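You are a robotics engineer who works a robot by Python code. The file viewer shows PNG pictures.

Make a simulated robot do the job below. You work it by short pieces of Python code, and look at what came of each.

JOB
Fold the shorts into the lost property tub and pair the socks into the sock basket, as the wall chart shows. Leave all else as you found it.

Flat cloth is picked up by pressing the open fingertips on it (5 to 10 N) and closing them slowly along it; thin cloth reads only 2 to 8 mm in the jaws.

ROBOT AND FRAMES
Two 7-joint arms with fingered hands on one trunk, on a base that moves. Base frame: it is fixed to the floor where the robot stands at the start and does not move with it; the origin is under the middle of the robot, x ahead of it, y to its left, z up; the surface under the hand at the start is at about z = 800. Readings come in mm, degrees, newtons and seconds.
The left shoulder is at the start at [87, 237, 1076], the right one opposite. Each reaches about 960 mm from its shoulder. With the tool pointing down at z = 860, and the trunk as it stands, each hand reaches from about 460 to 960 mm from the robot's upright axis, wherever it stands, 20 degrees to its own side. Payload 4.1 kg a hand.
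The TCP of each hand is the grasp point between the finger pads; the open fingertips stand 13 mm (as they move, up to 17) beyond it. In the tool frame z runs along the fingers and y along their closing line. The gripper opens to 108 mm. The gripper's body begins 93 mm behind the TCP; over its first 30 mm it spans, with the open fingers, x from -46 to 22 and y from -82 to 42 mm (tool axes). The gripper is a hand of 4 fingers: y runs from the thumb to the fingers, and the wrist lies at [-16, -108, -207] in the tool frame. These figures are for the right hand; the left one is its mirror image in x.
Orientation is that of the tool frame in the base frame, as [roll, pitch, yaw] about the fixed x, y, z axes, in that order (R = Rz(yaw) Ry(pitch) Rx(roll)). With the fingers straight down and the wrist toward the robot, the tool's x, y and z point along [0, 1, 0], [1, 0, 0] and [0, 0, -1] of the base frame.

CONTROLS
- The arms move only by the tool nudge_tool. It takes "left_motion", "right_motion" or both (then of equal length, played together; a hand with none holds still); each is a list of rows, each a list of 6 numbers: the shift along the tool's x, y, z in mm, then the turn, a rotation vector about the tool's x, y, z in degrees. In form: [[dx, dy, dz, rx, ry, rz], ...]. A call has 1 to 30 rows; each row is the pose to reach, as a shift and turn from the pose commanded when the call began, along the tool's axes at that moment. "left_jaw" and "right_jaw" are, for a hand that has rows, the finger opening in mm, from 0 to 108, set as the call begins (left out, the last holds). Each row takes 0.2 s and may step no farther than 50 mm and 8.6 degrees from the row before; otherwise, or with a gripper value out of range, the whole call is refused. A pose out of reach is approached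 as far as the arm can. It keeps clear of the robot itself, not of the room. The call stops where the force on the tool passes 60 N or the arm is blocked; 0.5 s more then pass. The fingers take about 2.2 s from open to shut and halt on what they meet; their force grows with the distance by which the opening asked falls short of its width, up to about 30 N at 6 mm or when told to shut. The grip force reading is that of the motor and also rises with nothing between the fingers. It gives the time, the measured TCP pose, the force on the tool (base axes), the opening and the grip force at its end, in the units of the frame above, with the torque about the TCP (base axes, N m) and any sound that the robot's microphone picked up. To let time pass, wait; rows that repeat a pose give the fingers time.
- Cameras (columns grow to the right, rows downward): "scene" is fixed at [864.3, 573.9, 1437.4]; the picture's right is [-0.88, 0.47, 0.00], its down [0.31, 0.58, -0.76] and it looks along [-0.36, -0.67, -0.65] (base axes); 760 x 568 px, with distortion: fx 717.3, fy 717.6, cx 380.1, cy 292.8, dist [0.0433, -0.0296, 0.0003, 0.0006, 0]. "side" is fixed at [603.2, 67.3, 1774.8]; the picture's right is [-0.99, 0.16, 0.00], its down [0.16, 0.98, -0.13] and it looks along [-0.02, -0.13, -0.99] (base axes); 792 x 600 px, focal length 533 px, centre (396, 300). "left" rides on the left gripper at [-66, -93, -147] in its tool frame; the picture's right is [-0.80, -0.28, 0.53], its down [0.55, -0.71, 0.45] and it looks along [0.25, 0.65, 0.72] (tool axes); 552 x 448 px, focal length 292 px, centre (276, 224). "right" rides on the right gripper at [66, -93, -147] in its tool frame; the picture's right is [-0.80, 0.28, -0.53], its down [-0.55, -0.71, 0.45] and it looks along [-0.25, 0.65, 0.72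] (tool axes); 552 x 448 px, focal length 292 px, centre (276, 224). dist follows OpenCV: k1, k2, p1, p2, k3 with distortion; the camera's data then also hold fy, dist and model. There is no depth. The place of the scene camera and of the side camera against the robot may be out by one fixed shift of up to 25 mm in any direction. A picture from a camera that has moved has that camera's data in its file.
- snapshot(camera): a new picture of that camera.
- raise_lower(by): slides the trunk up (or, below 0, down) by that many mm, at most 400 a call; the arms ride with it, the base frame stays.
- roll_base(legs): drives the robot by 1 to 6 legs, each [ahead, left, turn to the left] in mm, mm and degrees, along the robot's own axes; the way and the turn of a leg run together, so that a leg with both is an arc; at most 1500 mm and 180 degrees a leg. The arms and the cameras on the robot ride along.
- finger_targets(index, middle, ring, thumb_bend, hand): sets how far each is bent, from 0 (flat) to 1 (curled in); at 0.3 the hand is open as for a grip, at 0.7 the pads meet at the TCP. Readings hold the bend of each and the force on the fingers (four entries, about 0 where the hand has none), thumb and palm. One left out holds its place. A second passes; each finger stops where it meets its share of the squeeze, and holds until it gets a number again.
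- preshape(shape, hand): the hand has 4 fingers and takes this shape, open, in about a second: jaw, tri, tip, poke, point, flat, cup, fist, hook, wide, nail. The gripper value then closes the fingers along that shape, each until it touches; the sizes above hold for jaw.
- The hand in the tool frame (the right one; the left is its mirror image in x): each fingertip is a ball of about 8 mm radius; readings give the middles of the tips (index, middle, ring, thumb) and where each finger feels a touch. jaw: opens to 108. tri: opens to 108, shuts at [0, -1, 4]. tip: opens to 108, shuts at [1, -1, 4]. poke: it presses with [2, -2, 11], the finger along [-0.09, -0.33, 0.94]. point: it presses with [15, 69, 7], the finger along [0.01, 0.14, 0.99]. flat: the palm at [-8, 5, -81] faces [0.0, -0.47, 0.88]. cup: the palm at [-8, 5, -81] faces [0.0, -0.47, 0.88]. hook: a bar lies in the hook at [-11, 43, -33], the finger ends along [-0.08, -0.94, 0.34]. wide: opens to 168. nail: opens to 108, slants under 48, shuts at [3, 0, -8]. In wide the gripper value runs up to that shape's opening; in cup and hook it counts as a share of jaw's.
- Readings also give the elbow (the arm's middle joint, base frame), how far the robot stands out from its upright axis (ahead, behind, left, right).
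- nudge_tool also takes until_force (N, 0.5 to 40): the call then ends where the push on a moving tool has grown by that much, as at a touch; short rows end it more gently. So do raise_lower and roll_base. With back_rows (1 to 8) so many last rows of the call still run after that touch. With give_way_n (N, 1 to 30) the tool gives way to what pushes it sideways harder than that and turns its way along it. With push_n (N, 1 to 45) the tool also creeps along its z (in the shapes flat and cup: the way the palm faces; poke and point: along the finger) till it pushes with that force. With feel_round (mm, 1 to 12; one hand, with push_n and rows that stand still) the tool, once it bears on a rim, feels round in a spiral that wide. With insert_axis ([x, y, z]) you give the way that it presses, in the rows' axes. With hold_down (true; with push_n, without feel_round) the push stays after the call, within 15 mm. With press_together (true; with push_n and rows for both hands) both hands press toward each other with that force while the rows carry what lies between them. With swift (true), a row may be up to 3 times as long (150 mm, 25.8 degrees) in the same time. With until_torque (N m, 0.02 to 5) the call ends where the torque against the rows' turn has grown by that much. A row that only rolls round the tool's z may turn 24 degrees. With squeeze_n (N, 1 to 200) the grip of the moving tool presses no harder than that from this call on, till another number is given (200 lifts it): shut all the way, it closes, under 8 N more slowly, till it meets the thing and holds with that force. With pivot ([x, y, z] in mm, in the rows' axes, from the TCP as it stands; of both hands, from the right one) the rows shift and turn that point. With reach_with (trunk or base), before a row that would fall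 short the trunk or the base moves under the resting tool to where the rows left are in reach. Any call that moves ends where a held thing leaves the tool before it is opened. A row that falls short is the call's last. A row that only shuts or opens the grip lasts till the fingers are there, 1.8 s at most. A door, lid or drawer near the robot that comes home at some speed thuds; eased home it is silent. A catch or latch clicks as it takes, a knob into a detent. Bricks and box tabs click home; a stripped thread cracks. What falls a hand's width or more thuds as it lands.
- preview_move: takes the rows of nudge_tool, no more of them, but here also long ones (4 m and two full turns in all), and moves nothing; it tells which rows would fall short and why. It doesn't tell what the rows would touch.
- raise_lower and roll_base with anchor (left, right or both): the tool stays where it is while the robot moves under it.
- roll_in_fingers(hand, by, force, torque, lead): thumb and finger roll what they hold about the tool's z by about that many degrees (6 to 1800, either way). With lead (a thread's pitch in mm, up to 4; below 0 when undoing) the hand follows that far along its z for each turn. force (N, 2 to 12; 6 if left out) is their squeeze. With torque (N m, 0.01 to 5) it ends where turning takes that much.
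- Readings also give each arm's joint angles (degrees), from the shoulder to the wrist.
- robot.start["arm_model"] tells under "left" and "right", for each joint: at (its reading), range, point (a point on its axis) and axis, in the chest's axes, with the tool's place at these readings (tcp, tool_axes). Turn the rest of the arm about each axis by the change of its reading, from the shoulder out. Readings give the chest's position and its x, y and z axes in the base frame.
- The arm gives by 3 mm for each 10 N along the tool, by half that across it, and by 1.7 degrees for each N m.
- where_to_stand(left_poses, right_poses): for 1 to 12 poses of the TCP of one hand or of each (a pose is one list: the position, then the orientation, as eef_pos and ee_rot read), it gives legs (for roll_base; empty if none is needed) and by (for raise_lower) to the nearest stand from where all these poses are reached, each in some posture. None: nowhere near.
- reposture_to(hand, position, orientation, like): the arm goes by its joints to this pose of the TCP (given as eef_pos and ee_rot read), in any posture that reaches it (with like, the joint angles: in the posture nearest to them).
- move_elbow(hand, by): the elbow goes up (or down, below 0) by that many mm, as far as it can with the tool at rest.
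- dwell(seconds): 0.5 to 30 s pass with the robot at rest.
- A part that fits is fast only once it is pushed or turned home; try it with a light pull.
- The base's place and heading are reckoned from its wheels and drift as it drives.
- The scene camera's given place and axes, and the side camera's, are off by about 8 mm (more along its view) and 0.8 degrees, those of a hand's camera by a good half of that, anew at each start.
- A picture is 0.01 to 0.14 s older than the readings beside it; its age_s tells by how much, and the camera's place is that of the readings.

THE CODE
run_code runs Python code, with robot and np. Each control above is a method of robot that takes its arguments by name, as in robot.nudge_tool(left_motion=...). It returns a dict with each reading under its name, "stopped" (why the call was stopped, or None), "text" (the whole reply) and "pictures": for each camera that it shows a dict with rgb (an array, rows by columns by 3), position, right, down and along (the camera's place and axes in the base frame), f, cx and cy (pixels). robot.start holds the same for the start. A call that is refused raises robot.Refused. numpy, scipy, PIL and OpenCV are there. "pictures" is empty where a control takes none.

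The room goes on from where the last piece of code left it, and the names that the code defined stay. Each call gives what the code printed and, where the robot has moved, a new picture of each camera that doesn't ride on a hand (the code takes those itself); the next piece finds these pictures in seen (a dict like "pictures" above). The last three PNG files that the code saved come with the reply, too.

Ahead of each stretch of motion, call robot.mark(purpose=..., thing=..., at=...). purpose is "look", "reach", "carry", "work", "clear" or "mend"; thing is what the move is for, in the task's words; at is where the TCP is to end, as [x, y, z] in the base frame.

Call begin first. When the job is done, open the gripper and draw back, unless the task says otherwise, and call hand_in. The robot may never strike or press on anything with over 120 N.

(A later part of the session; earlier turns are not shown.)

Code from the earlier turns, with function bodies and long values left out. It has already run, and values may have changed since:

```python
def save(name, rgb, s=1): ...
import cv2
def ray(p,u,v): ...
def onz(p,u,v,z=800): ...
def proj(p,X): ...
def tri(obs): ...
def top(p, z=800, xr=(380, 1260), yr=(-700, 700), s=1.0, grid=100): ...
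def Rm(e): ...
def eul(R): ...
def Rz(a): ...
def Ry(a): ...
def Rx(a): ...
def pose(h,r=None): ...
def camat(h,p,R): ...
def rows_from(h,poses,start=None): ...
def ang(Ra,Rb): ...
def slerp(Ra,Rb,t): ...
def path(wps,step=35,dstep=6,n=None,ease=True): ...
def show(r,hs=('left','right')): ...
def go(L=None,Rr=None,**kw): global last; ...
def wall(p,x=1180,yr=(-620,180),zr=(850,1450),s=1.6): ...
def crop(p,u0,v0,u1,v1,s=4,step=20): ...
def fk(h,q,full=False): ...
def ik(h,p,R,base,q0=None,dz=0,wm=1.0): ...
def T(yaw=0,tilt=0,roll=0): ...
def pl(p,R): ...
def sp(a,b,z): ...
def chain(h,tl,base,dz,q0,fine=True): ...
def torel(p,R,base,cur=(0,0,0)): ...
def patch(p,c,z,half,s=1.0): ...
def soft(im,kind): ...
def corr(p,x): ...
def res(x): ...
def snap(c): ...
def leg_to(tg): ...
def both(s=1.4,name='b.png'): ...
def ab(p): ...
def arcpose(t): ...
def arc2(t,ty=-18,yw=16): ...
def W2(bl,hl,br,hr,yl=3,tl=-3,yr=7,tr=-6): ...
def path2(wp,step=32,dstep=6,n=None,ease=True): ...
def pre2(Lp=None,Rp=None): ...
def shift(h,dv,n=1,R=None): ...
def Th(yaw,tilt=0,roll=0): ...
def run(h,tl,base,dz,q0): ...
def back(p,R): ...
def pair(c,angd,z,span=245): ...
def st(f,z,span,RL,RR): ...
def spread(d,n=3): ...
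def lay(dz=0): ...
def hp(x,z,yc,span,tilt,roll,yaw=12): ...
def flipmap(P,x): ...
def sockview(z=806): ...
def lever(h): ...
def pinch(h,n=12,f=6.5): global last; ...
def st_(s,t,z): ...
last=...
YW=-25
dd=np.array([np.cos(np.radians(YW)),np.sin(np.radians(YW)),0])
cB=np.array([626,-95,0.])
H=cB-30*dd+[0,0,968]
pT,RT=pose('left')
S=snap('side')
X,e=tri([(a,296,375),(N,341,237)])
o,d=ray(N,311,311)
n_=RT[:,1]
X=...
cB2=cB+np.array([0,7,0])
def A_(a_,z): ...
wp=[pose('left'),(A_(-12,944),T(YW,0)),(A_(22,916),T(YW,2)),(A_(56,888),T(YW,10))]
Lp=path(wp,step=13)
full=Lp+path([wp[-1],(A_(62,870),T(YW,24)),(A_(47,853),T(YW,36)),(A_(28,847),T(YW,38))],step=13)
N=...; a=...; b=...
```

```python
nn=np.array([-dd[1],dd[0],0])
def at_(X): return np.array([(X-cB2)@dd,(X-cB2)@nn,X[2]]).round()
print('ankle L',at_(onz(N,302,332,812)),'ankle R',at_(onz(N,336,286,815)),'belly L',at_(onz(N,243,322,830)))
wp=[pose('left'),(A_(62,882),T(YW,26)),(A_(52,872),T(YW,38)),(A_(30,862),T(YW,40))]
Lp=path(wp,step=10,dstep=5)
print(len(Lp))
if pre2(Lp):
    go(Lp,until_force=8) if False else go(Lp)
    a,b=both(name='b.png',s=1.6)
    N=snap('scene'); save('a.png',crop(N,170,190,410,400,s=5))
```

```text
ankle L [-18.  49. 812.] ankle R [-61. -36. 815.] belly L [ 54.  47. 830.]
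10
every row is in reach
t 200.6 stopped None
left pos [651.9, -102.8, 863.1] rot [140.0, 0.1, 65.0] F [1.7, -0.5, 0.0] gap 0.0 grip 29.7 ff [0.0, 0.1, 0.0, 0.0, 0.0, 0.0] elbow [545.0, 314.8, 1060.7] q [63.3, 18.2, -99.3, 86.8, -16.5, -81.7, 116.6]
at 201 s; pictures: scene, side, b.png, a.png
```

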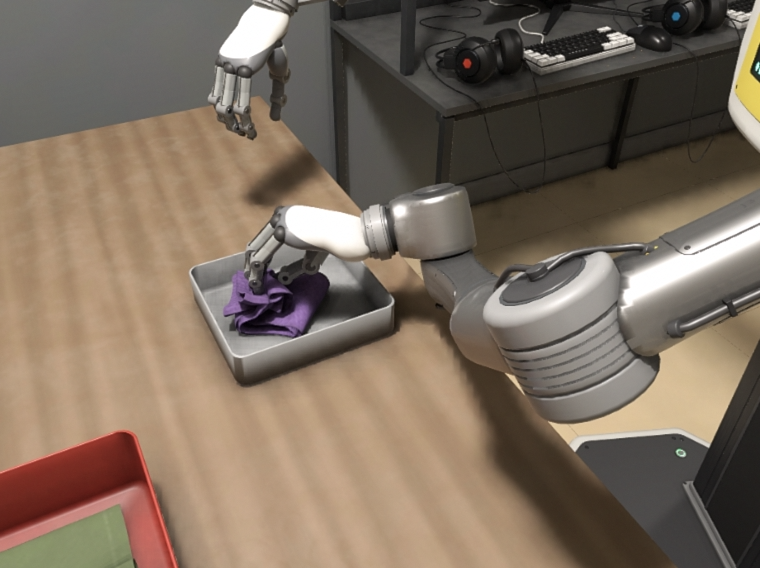

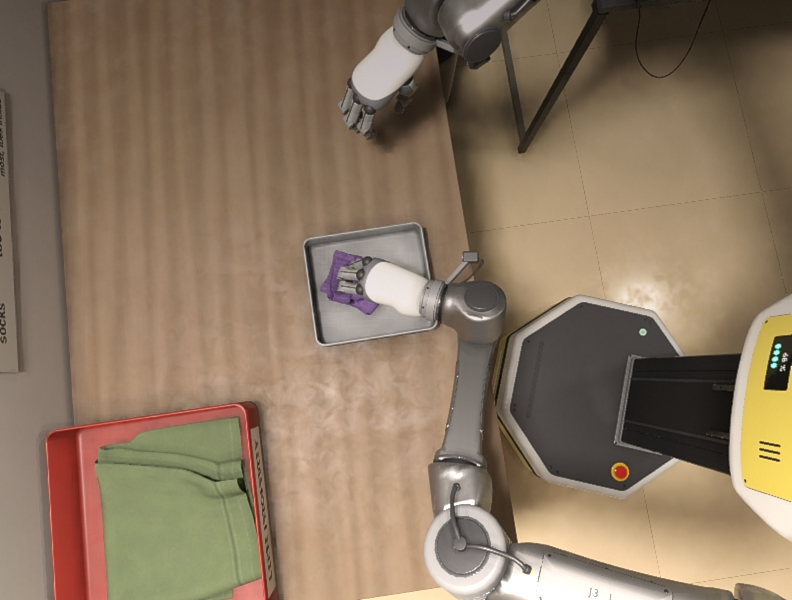

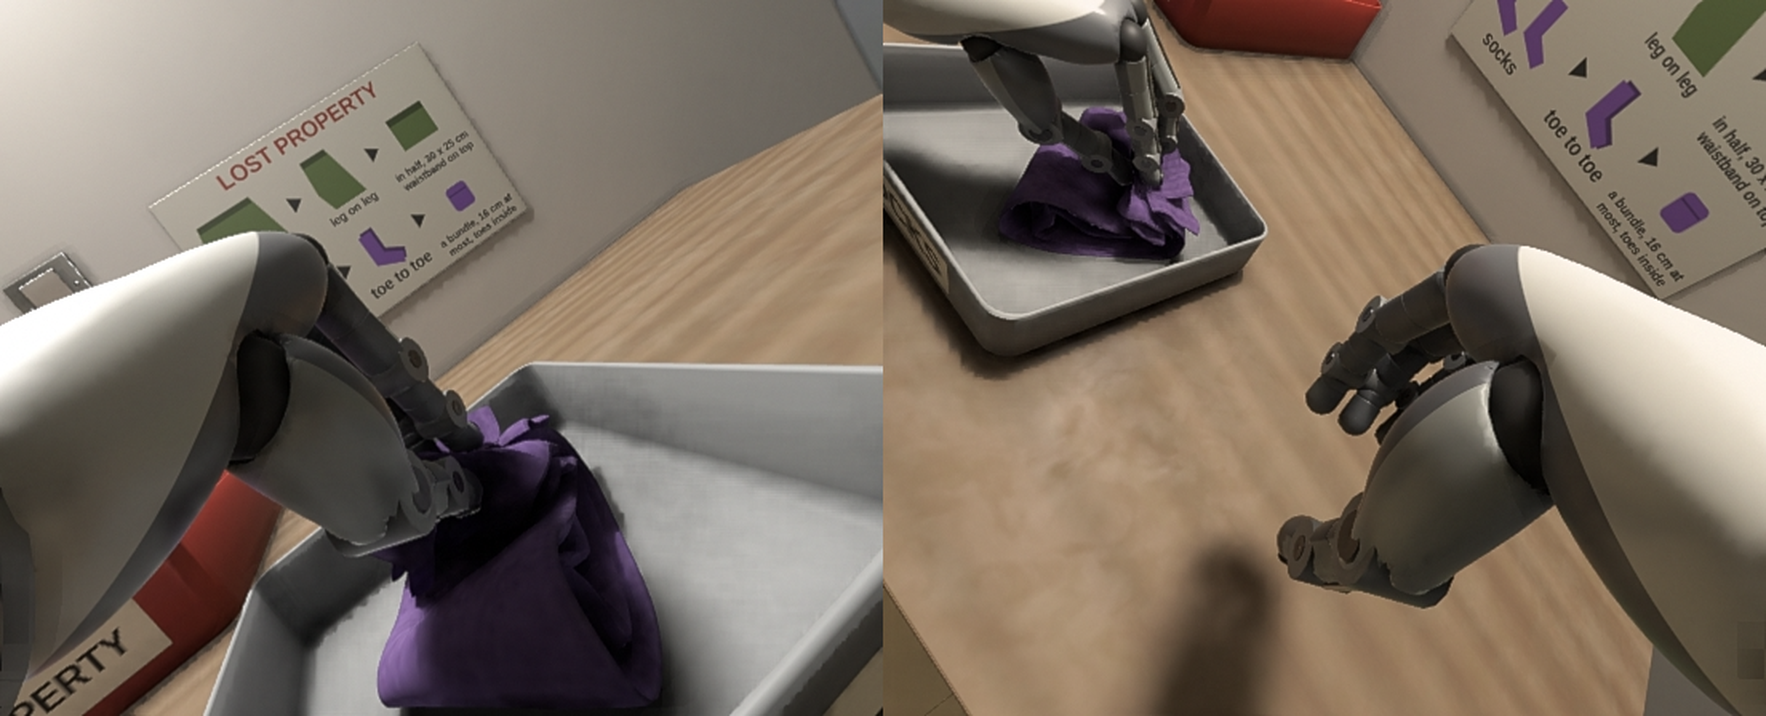

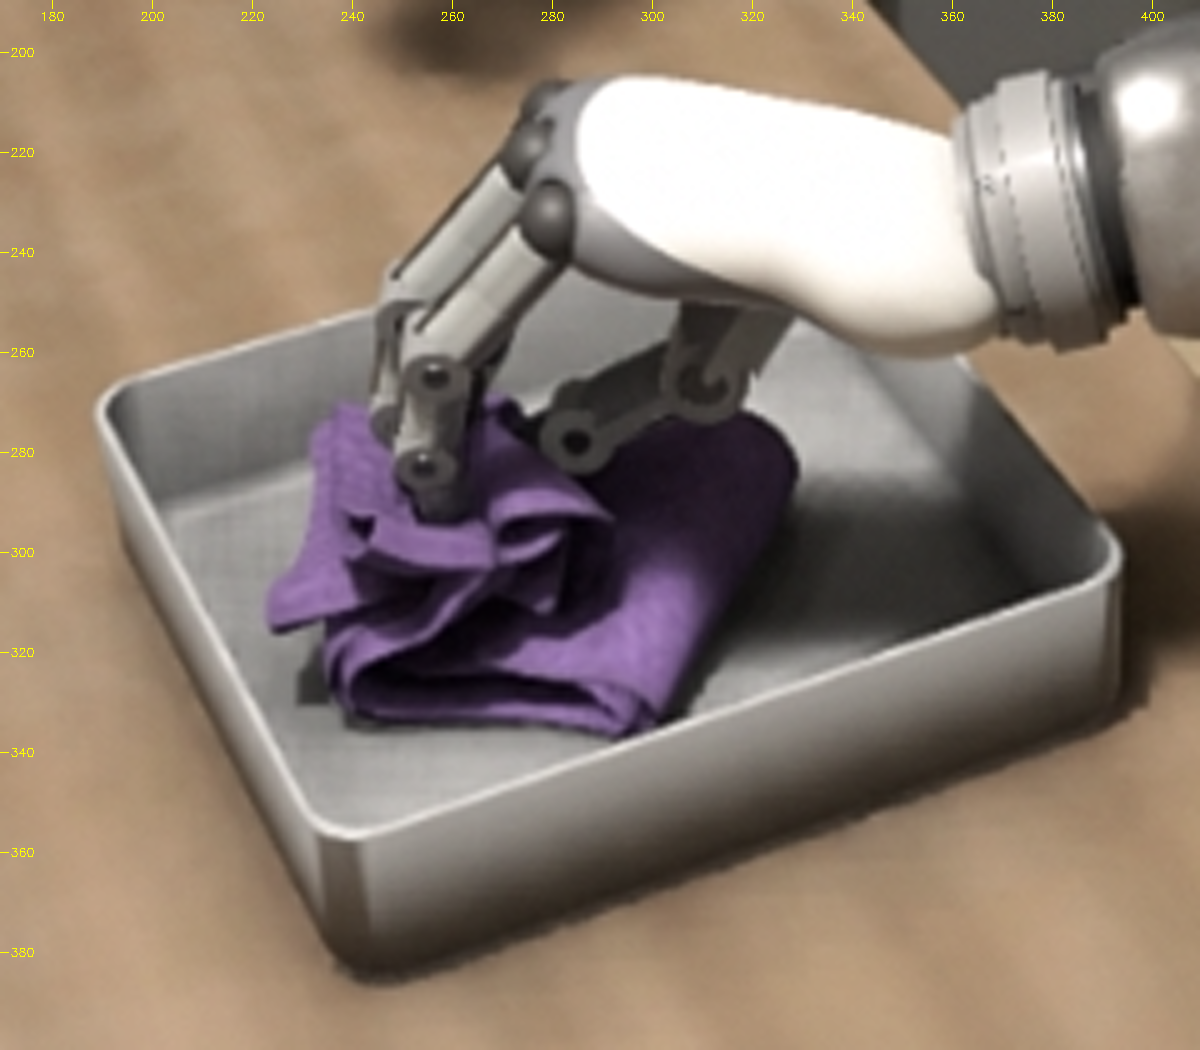

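```python
pT,RT=pose('left')
X,e=tri([(N,310,266),(b,97,82)]); print('thumb knuckle',at_(X),e,(RT.T@(X-pT)).round())
wp=[pose('left'),(A_(12,858),T(YW,40)),(A_(-6,851),T(YW,40))]
Lp=path(wp,n=6)
if pre2(Lp):
    robot.mark(purpose='work',thing='socks',at=[float(x) for x in A_(-6,851)])
    go(Lp,until_force=6)
    a,b=both(name='b.png',s=1.6)
    N=snap('scene'); save('a.png',crop(N,170,190,410,400,s=5))
    save('c.png',crop(b,20,20,240,220,s=5))
```

```text
thumb knuckle [-32.  -6. 873.] [1.8, 1.8] [ -4. -41. -47.]
every row is in reach
t 202.6 stopped None
left pos [620.4, -84.0, 848.8] rot [139.9, 0.1, 65.0] F [0.0, 0.1, 0.9] gap 0.0 grip 29.8 ff [0.0, 0.1, 0.0, 0.0, 0.1, 0.0] elbow [538.9, 325.1, 1044.5] q [61.0, 18.6, -100.7, 91.1, -18.8, -86.4, 116.7]
at 203 s; pictures: scene, side, b.png, a.png, c.png
```

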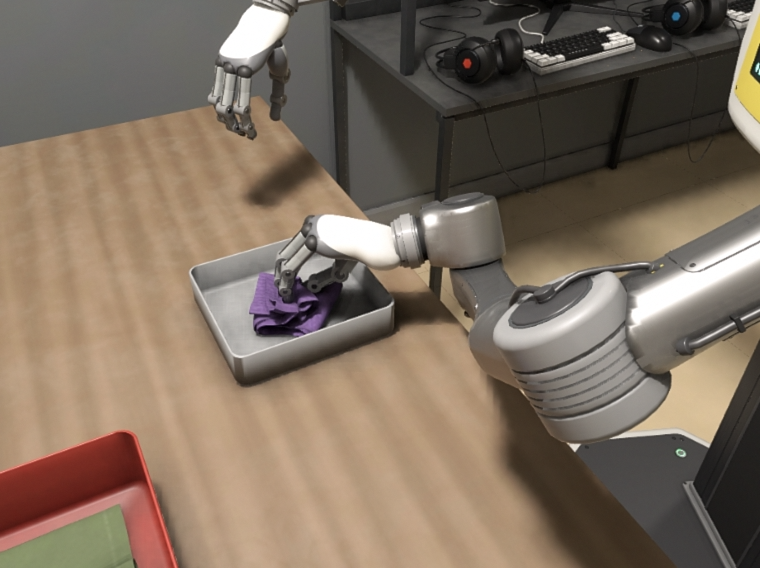

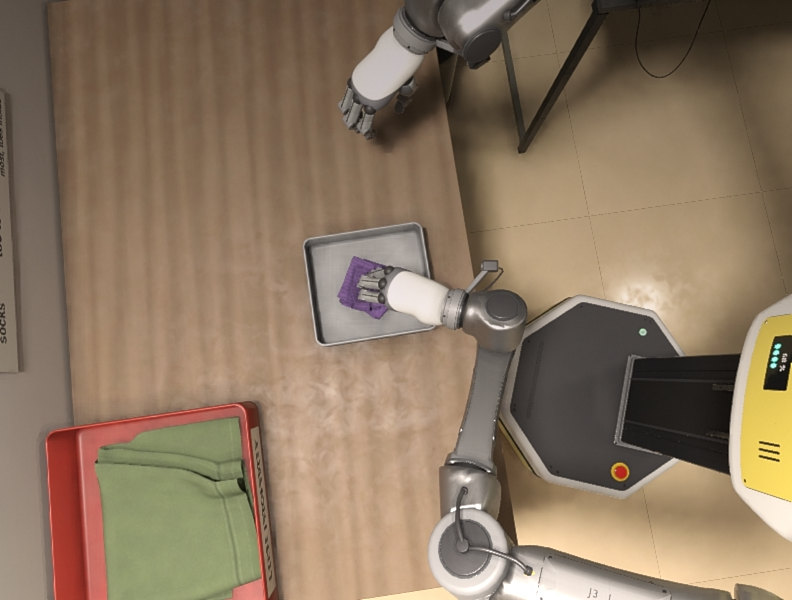

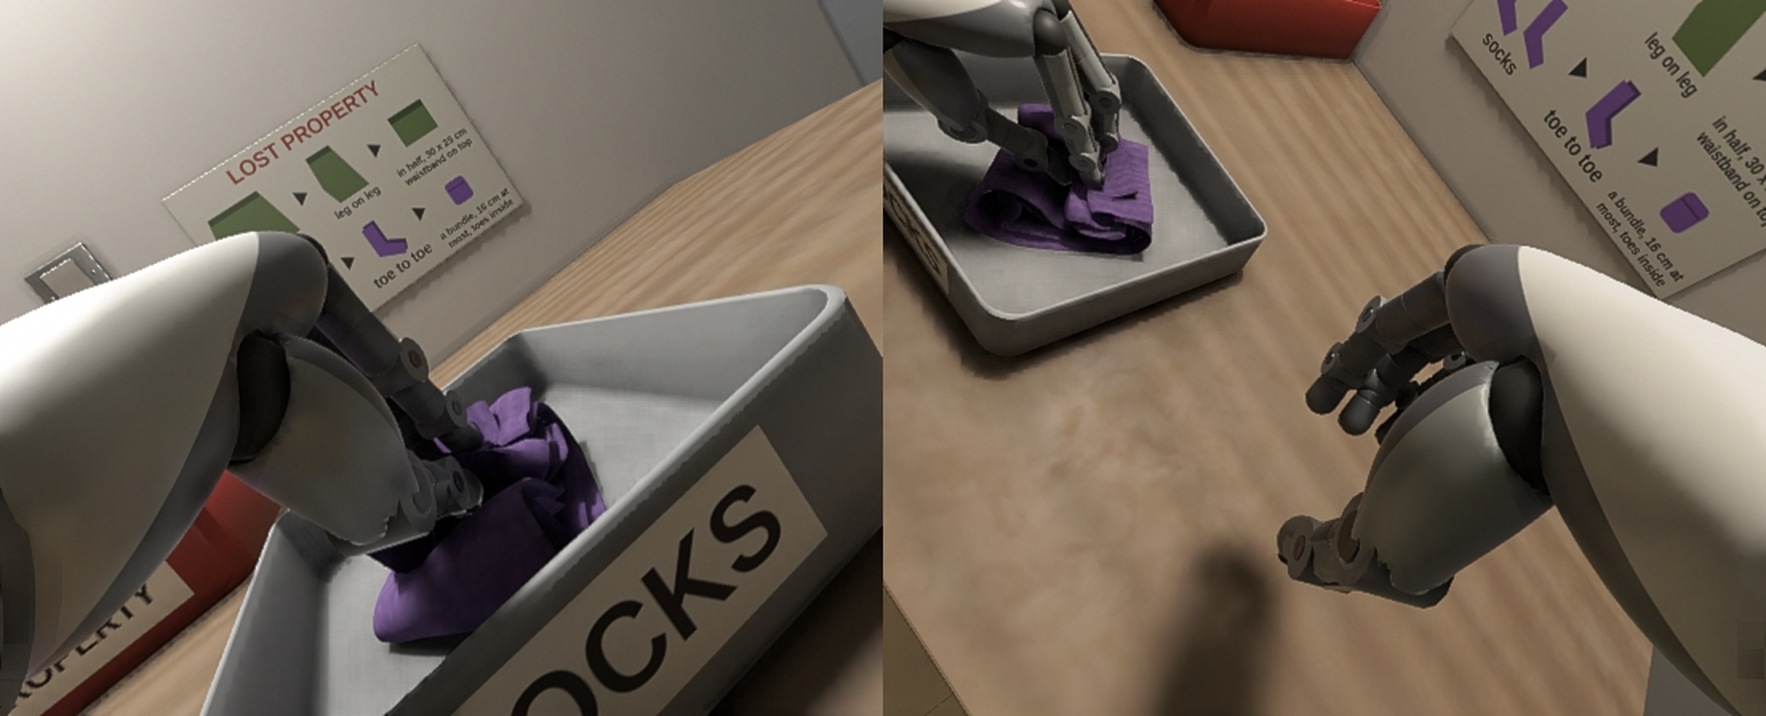

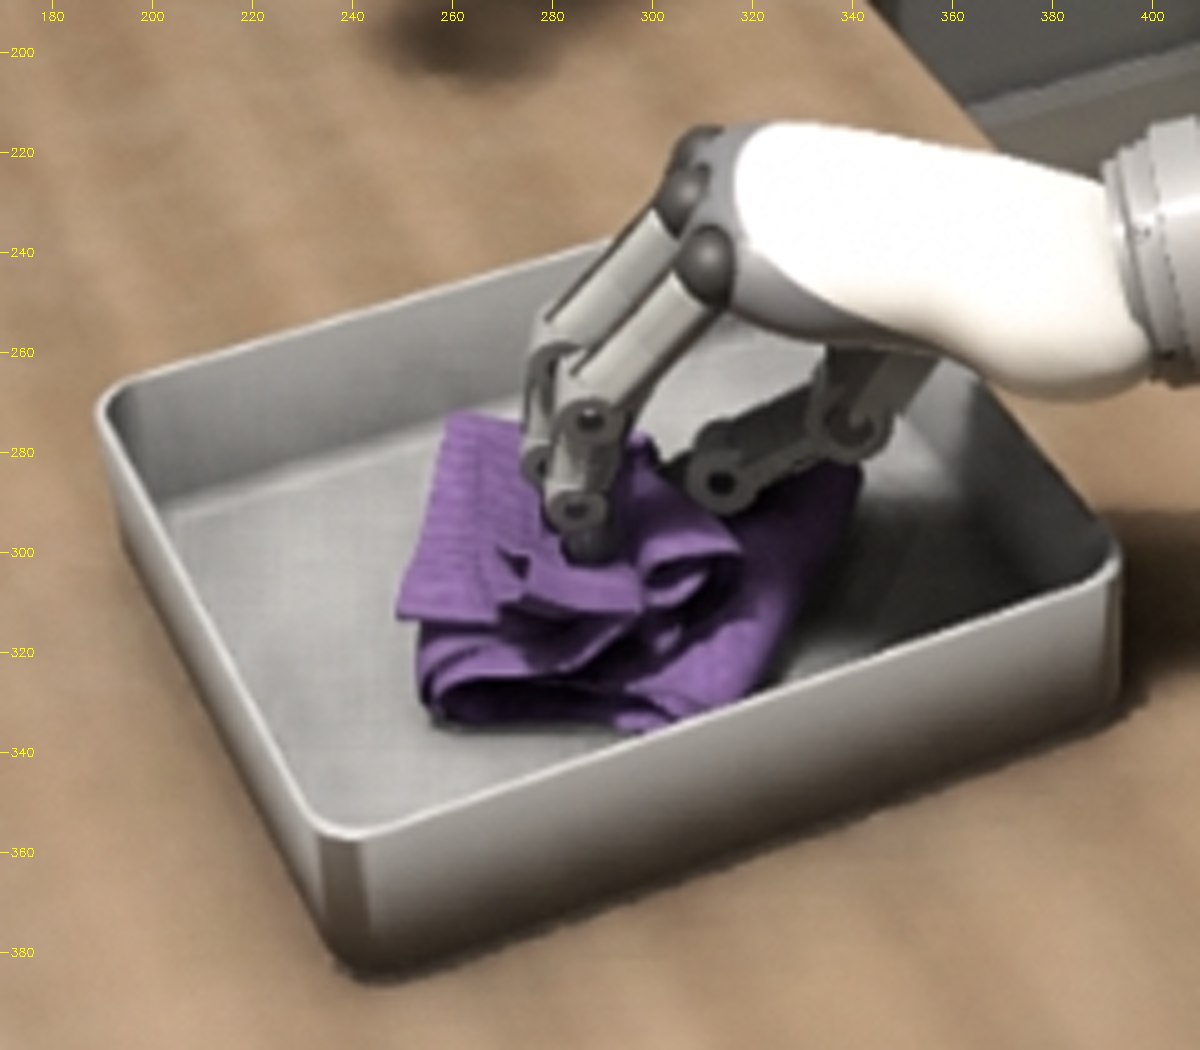

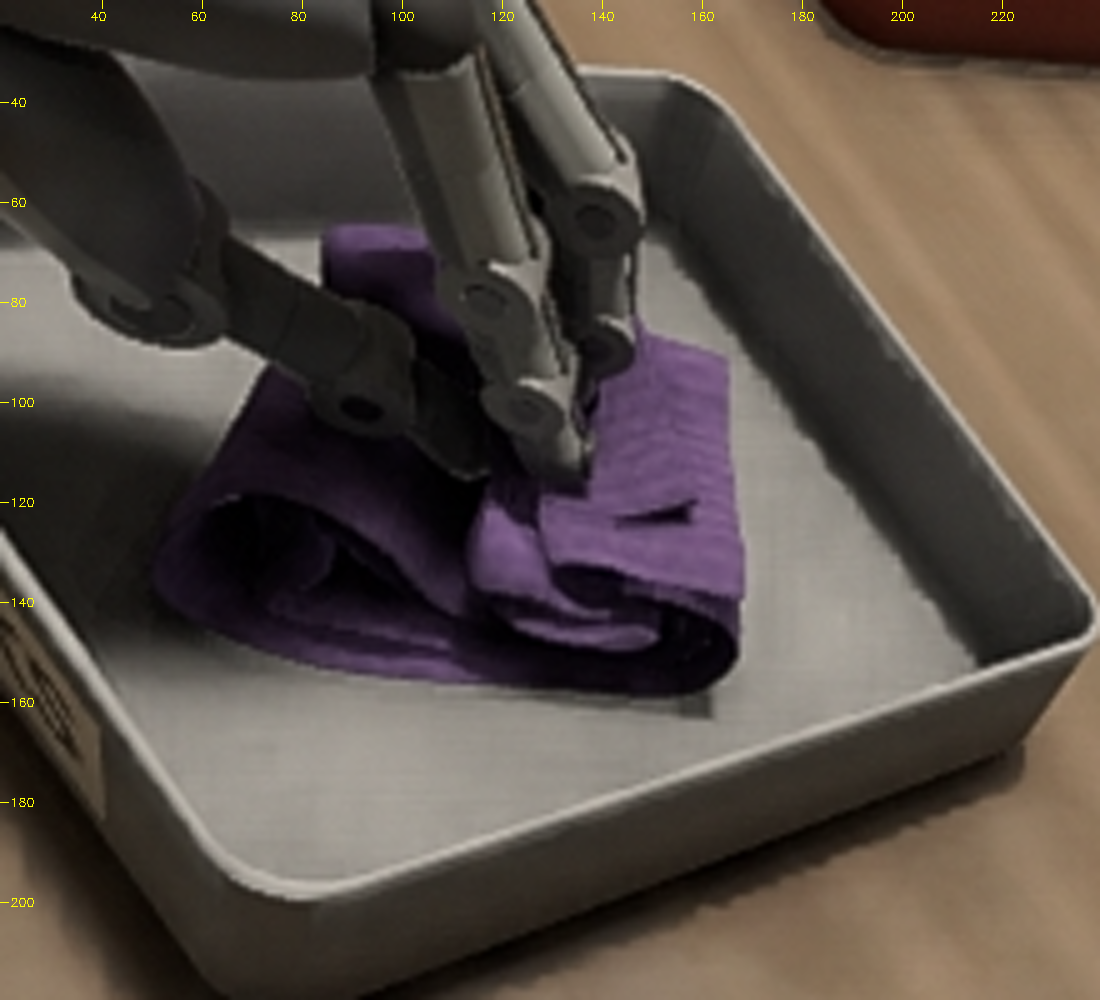

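```python
robot.mark(purpose='clear',thing='socks',at=[float(x) for x in A_(-60,930)])
p_,R_=pose('left')
go([(p_+np.array([0,0,-1.5])-2*dd,R_),(p_+np.array([0,0,-2.5])-4*dd,R_),(p_+np.array([0,0,-2.5])-5*dd,R_)],left_jaw=32)
print(last['left_fingertips'])
a,b=both(name='b.png',s=1.6)
N=snap('scene'); save('a.png',crop(N,170,190,410,400,s=5))
save('c.png',crop(b,20,20,240,220,s=5))
```

```text
t 203.8 stopped None
left pos [617.0, -82.6, 846.5] rot [140.0, 0.2, 64.8] F [-0.5, 0.0, 0.2] gap 33.0 grip 0.0 ff [0.1, 0.0, 0.1, 0.0, 0.0, 0.0] elbow [536.7, 325.9, 1045.8] q [60.5, 18.5, -100.9, 91.4, -19.3, -86.8, 116.7]
[[-9.3, 23.1, 5.3], [9.3, 24.3, 4.2], [27.4, 24.2, -0.1], [2.3, -25.3, 3.2]]
at 204 s; pictures: scene, side, b.png, a.png, c.png
```

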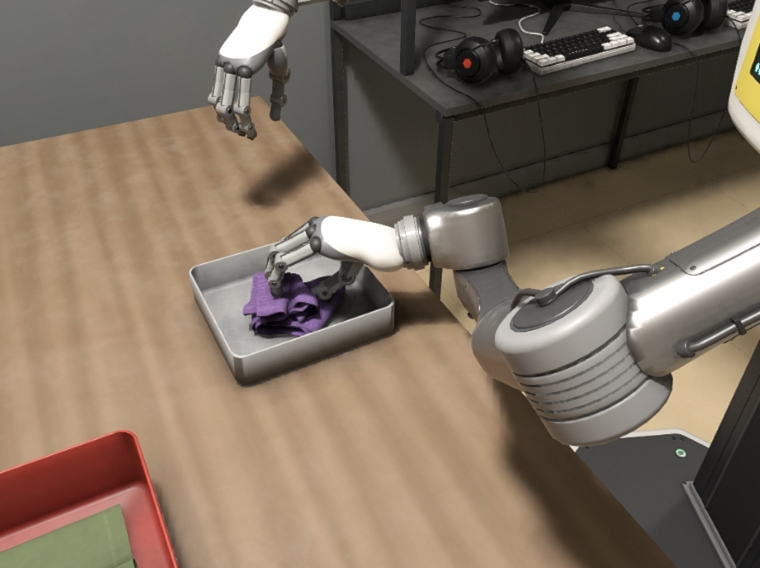

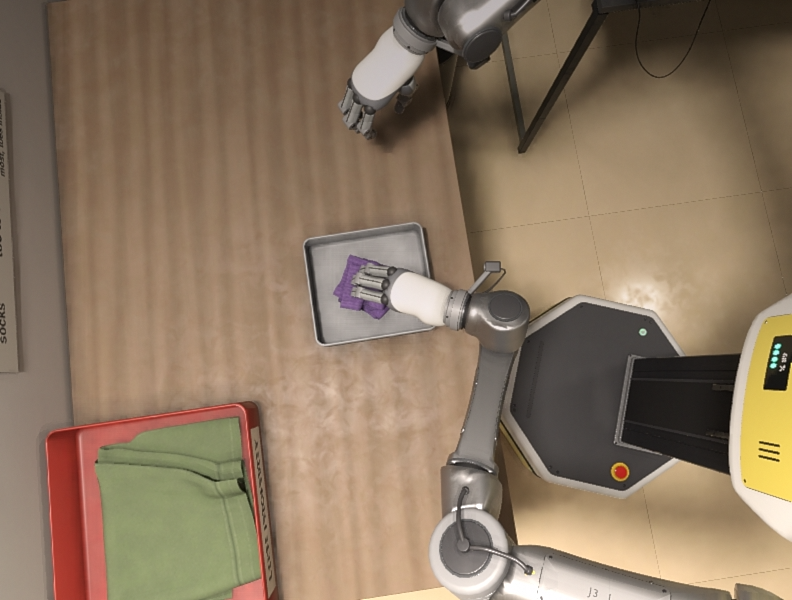

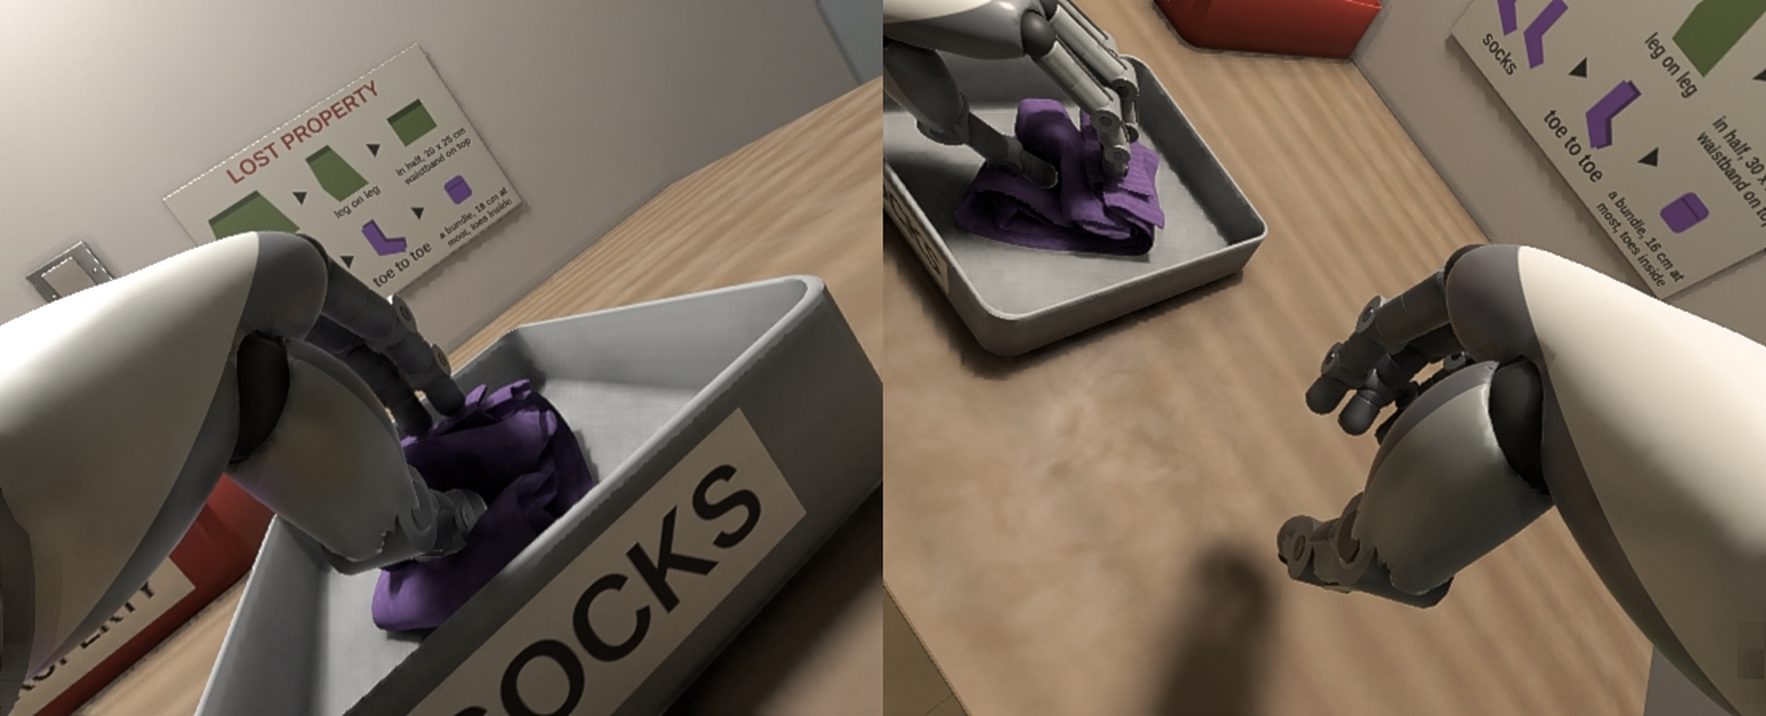

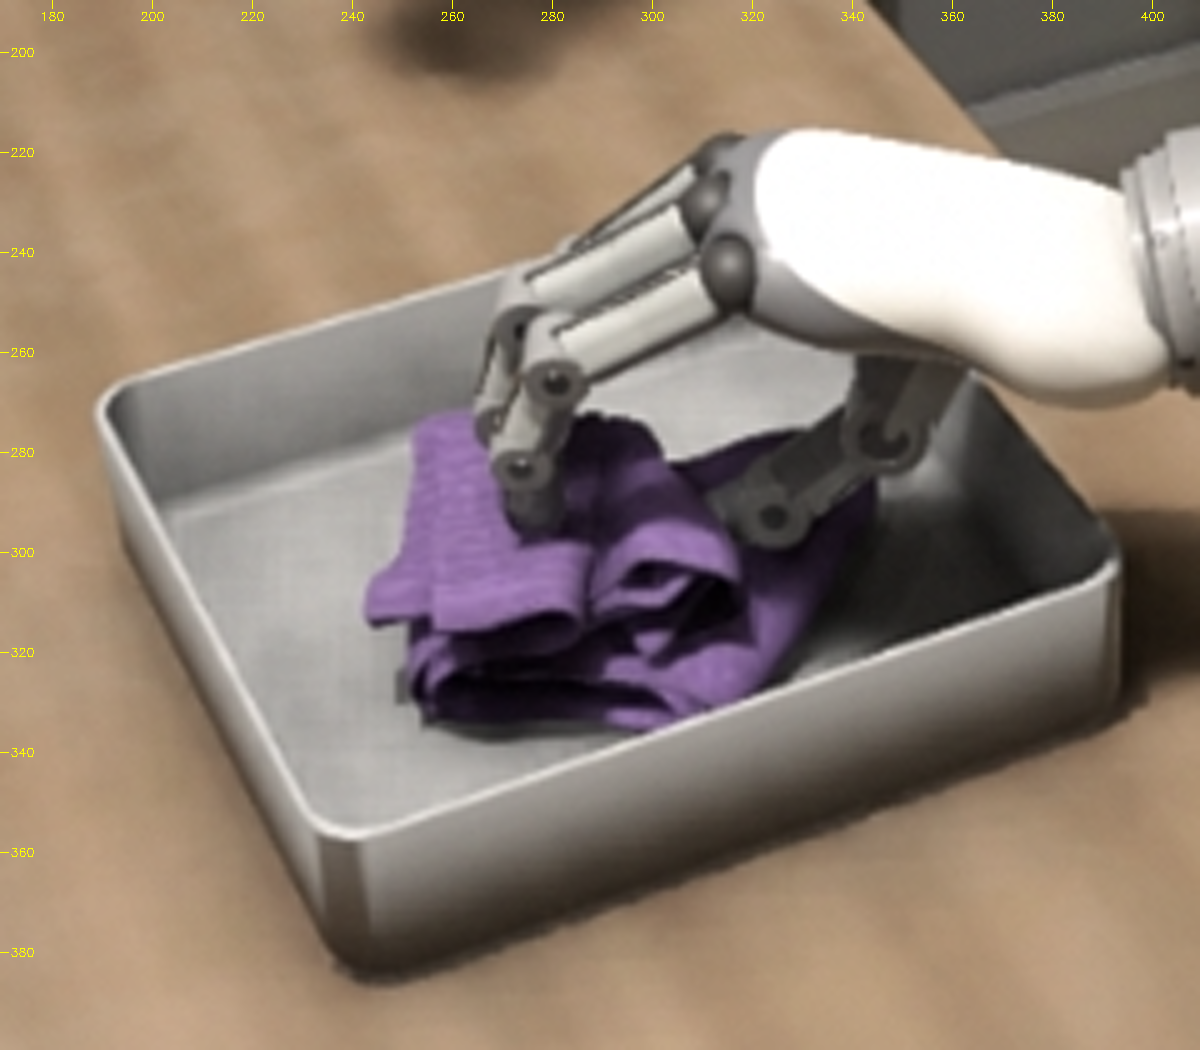

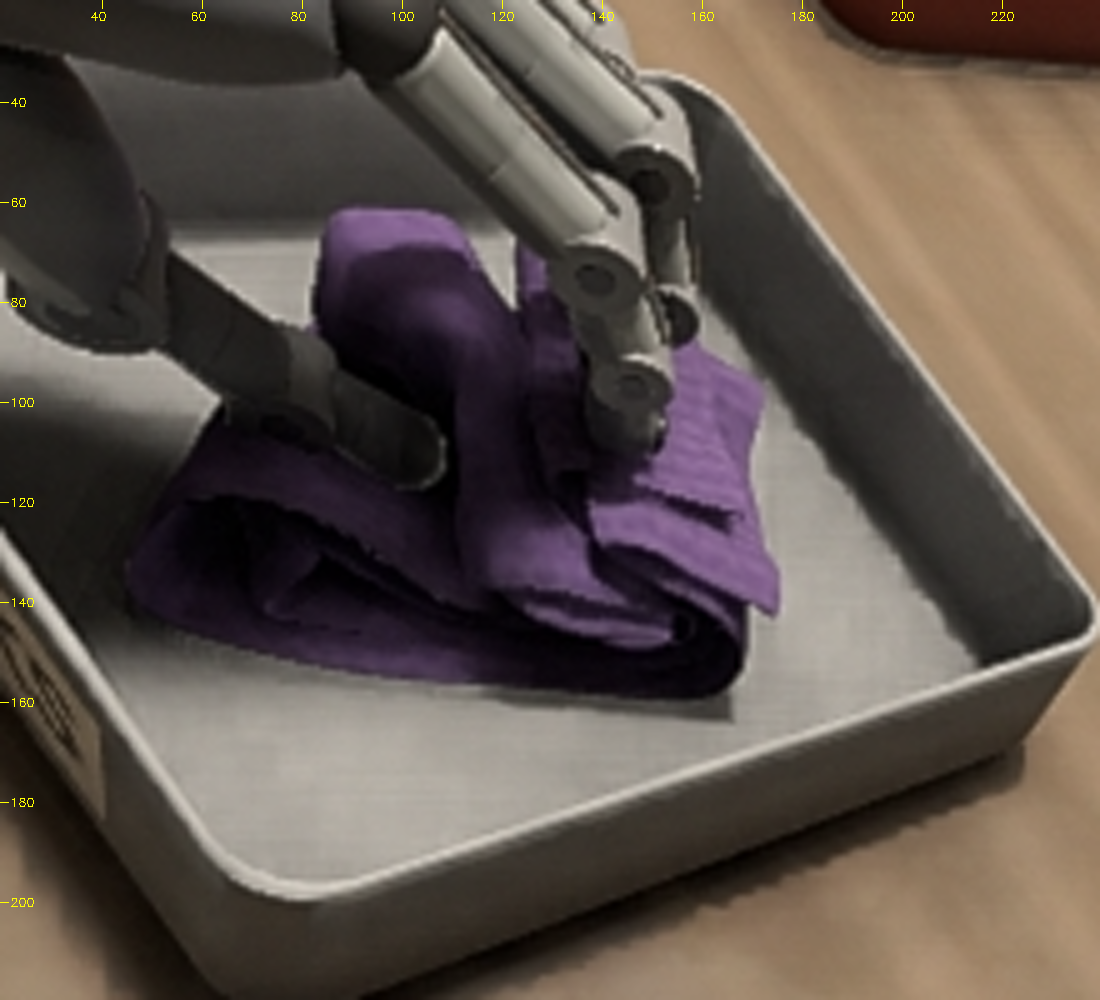

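```python
p_,R_=pose('left')
wp=[(p_,R_),(A_(-22,868),T(YW,38)),(A_(-14,895),T(YW,26)),(A_(10,915),T(YW,8))]
Lp=path(wp,step=14,dstep=5)
if pre2(Lp):
    robot.mark(purpose='reach',thing='socks',at=[float(x) for x in A_(10,915)])
    go(Lp)
    a,b=both(name='b.png',s=1.6)
    N=snap('scene'); save('a.png',crop(N,220,240,370,360,s=8,step=10))
    save('c.png',crop(b,20,40,200,180,s=6,step=10))
```

```text
every row is in reach
t 206.1 stopped None
left pos [634.8, -91.2, 914.8] rot [172.3, -0.1, 65.2] F [0.2, 0.2, -0.6] gap 32.9 grip 0.0 ff [0.0, 0.1, 0.0, 0.0, 0.0, 0.1] elbow [574.4, 319.8, 1124.9] q [70.9, 23.0, -82.5, 99.0, 26.2, -81.9, 94.9]
at 206 s; pictures: scene, side, b.png, a.png, c.png
```

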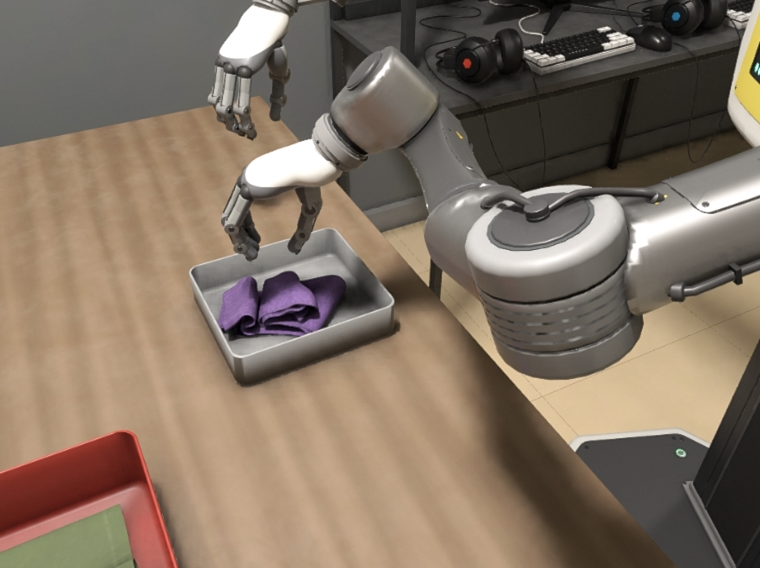

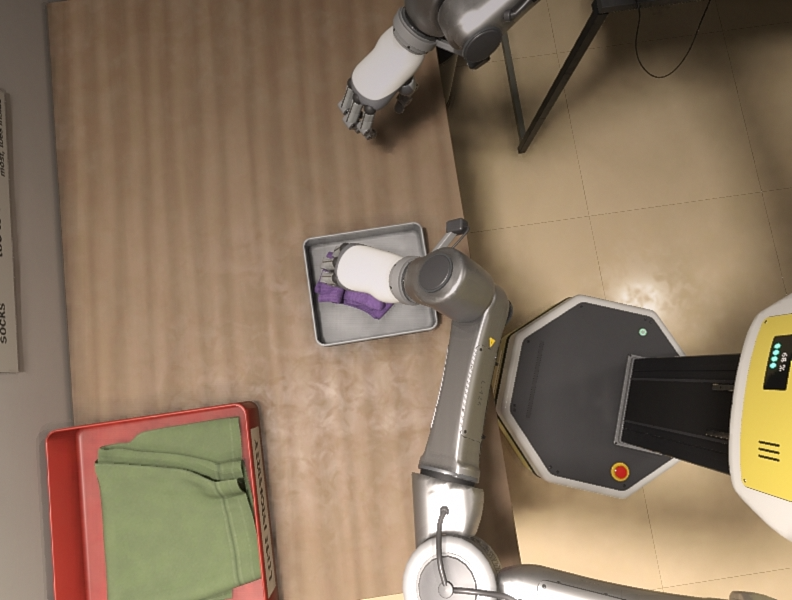

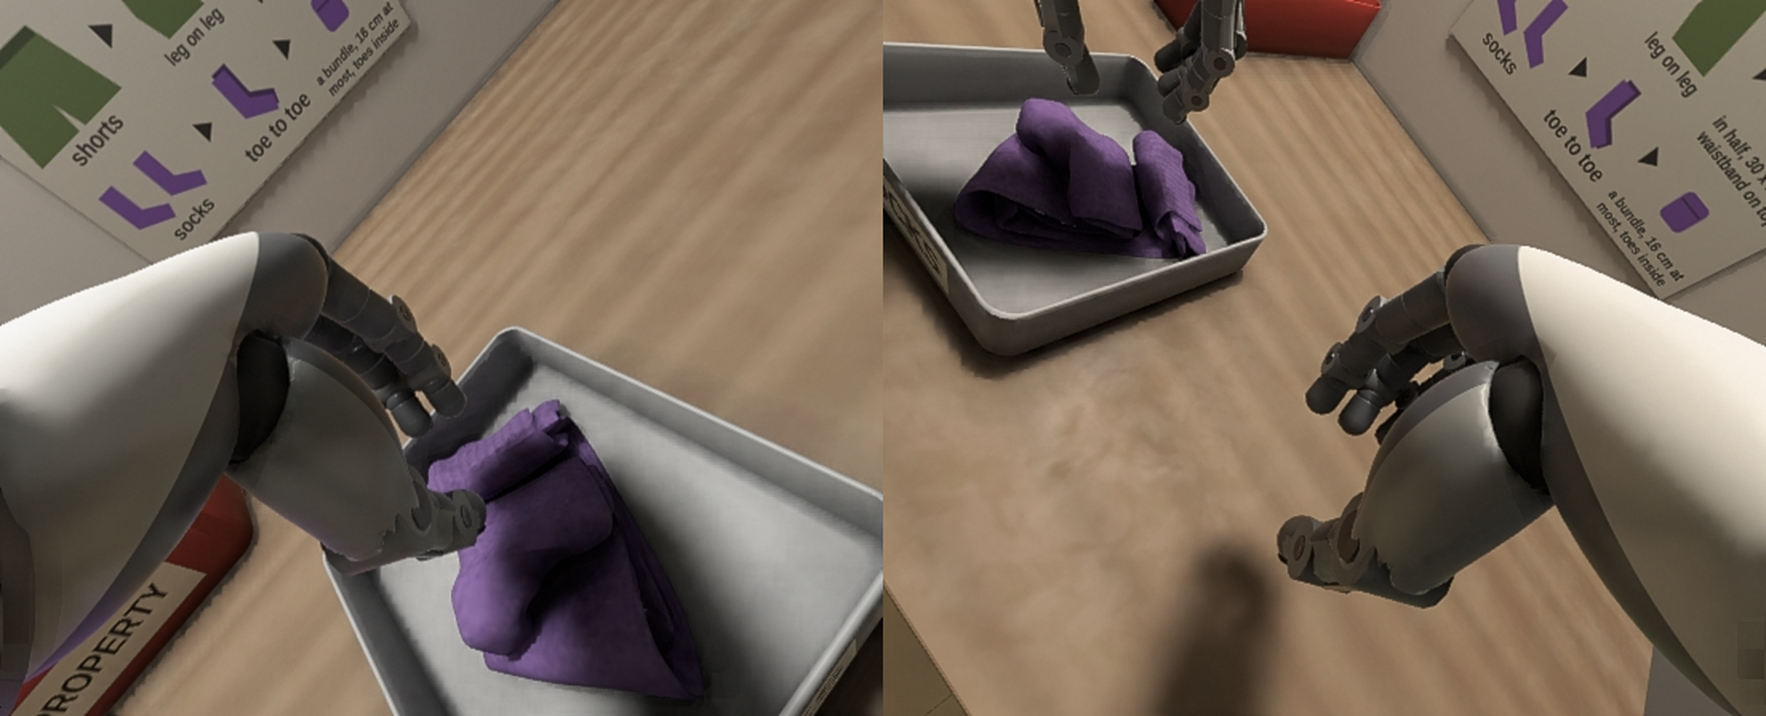

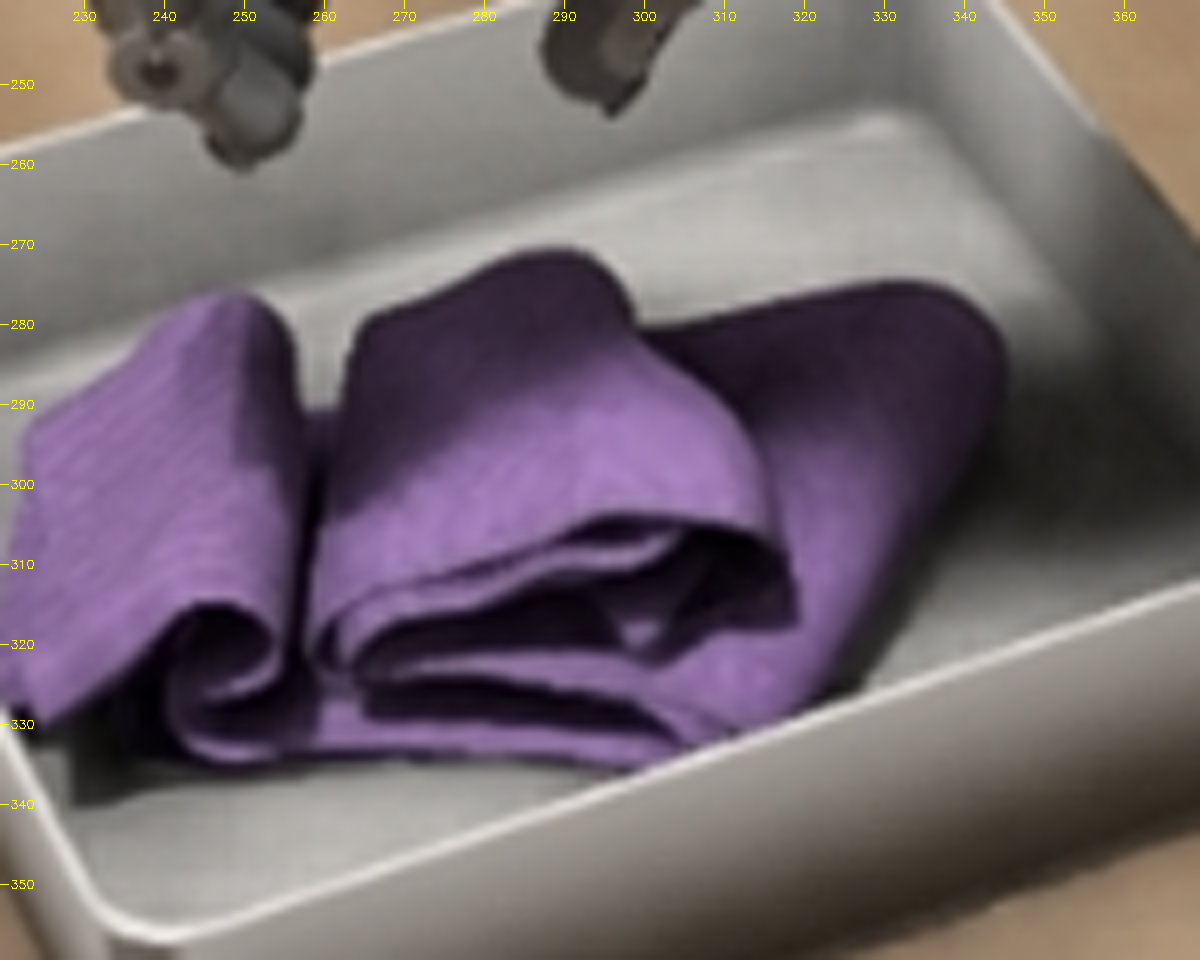

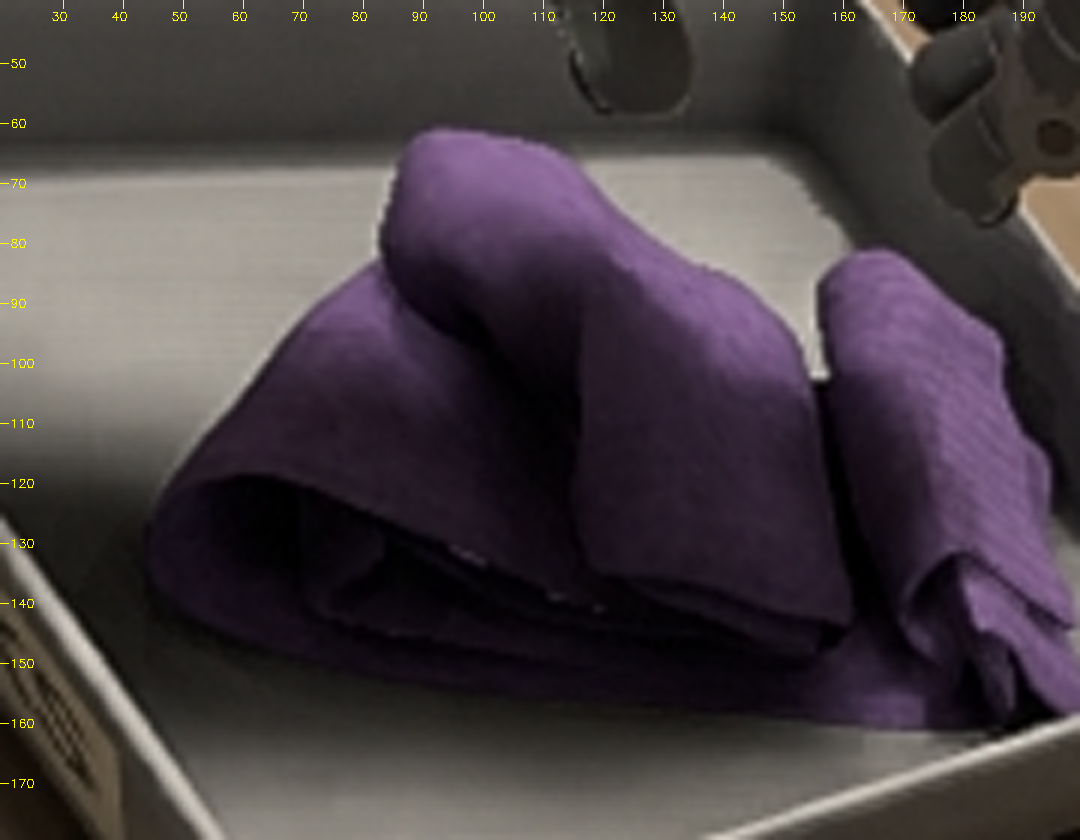

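```python
for nm,ob in [('apex L',[(N,246.5,314.5),(b,166,81)]),('apex R',[(N,248,276),(b,178,131)]),('cuff L',[(N,223,331),(b,194,115)]),('cuffup R',[(N,222,293),(b,198,143)]),
              ('feet far L',[(N,259,320),(b,153,100)]),('feet far R',[(N,264,281),(b,161,141)]),('toefold L',[(N,315,306),(b,85,68)]),('toefold R',[(N,297,278),(b,116,130)]),('ankle R',[(N,345,285),(b,44,130)])]:
    X,e=tri(ob); print(nm,at_(X),e)
def arect(p,z,s=5):
    A,Tt=np.meshgrid(np.arange(-110,130,1/s),np.arange(90,-90,-1/s))
    P=cB2[None,None]+A[...,None]*dd+Tt[...,None]*nn; P[...,2]=z
    u,v=proj(p,P); im=np.ascontiguousarray(cv2.remap(np.asarray(p['rgb']).astype('uint8'),u.astype('float32'),v.astype('float32'),cv2.INTER_CUBIC))
    for x in range(-100,130,20): cv2.line(im,(int((x+110)*s),0),(int((x+110)*s),im.shape[0]),(255,255,255),1); cv2.putText(im,str(x),(int((x+110)*s)+2,12),0,0.45,(255,255,0),1)
    for y in range(-80,90,20): cv2.line(im,(0,int((90-y)*s)),(im.shape[1],int((90-y)*s)),(255,255,255),1); cv2.putText(im,str(y),(2,int((90-y)*s)-2),0,0.45,(255,255,0),1)
    return im
S=snap('side')
save('a.png',arect(S,825))
save('b.png',np.clip(crop(a,250,230,460,448,s=5,step=10).astype(float)*1.4,0,255))
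```

```text
apex L [ 47.  52. 846.] [0.4, 0.4]
apex R [ 50. -25. 845.] [2.1, 2.1]
cuff L [ 86.  39. 811.] [5.1, 5.1]
cuffup R [ 85. -18. 822.] [3.0, 3.0]
feet far L [ 35.  38. 825.] [0.7, 0.7]
feet far R [ 32. -31. 831.] [1.0, 1.0]
toefold L [-37.  40. 847.] [1.4, 1.4]
toefold R [-13. -29. 836.] [2.3, 2.3]
ankle R [-74. -29. 823.] [0.6, 0.6]
at 206 s; pictures: a.png, b.png
```

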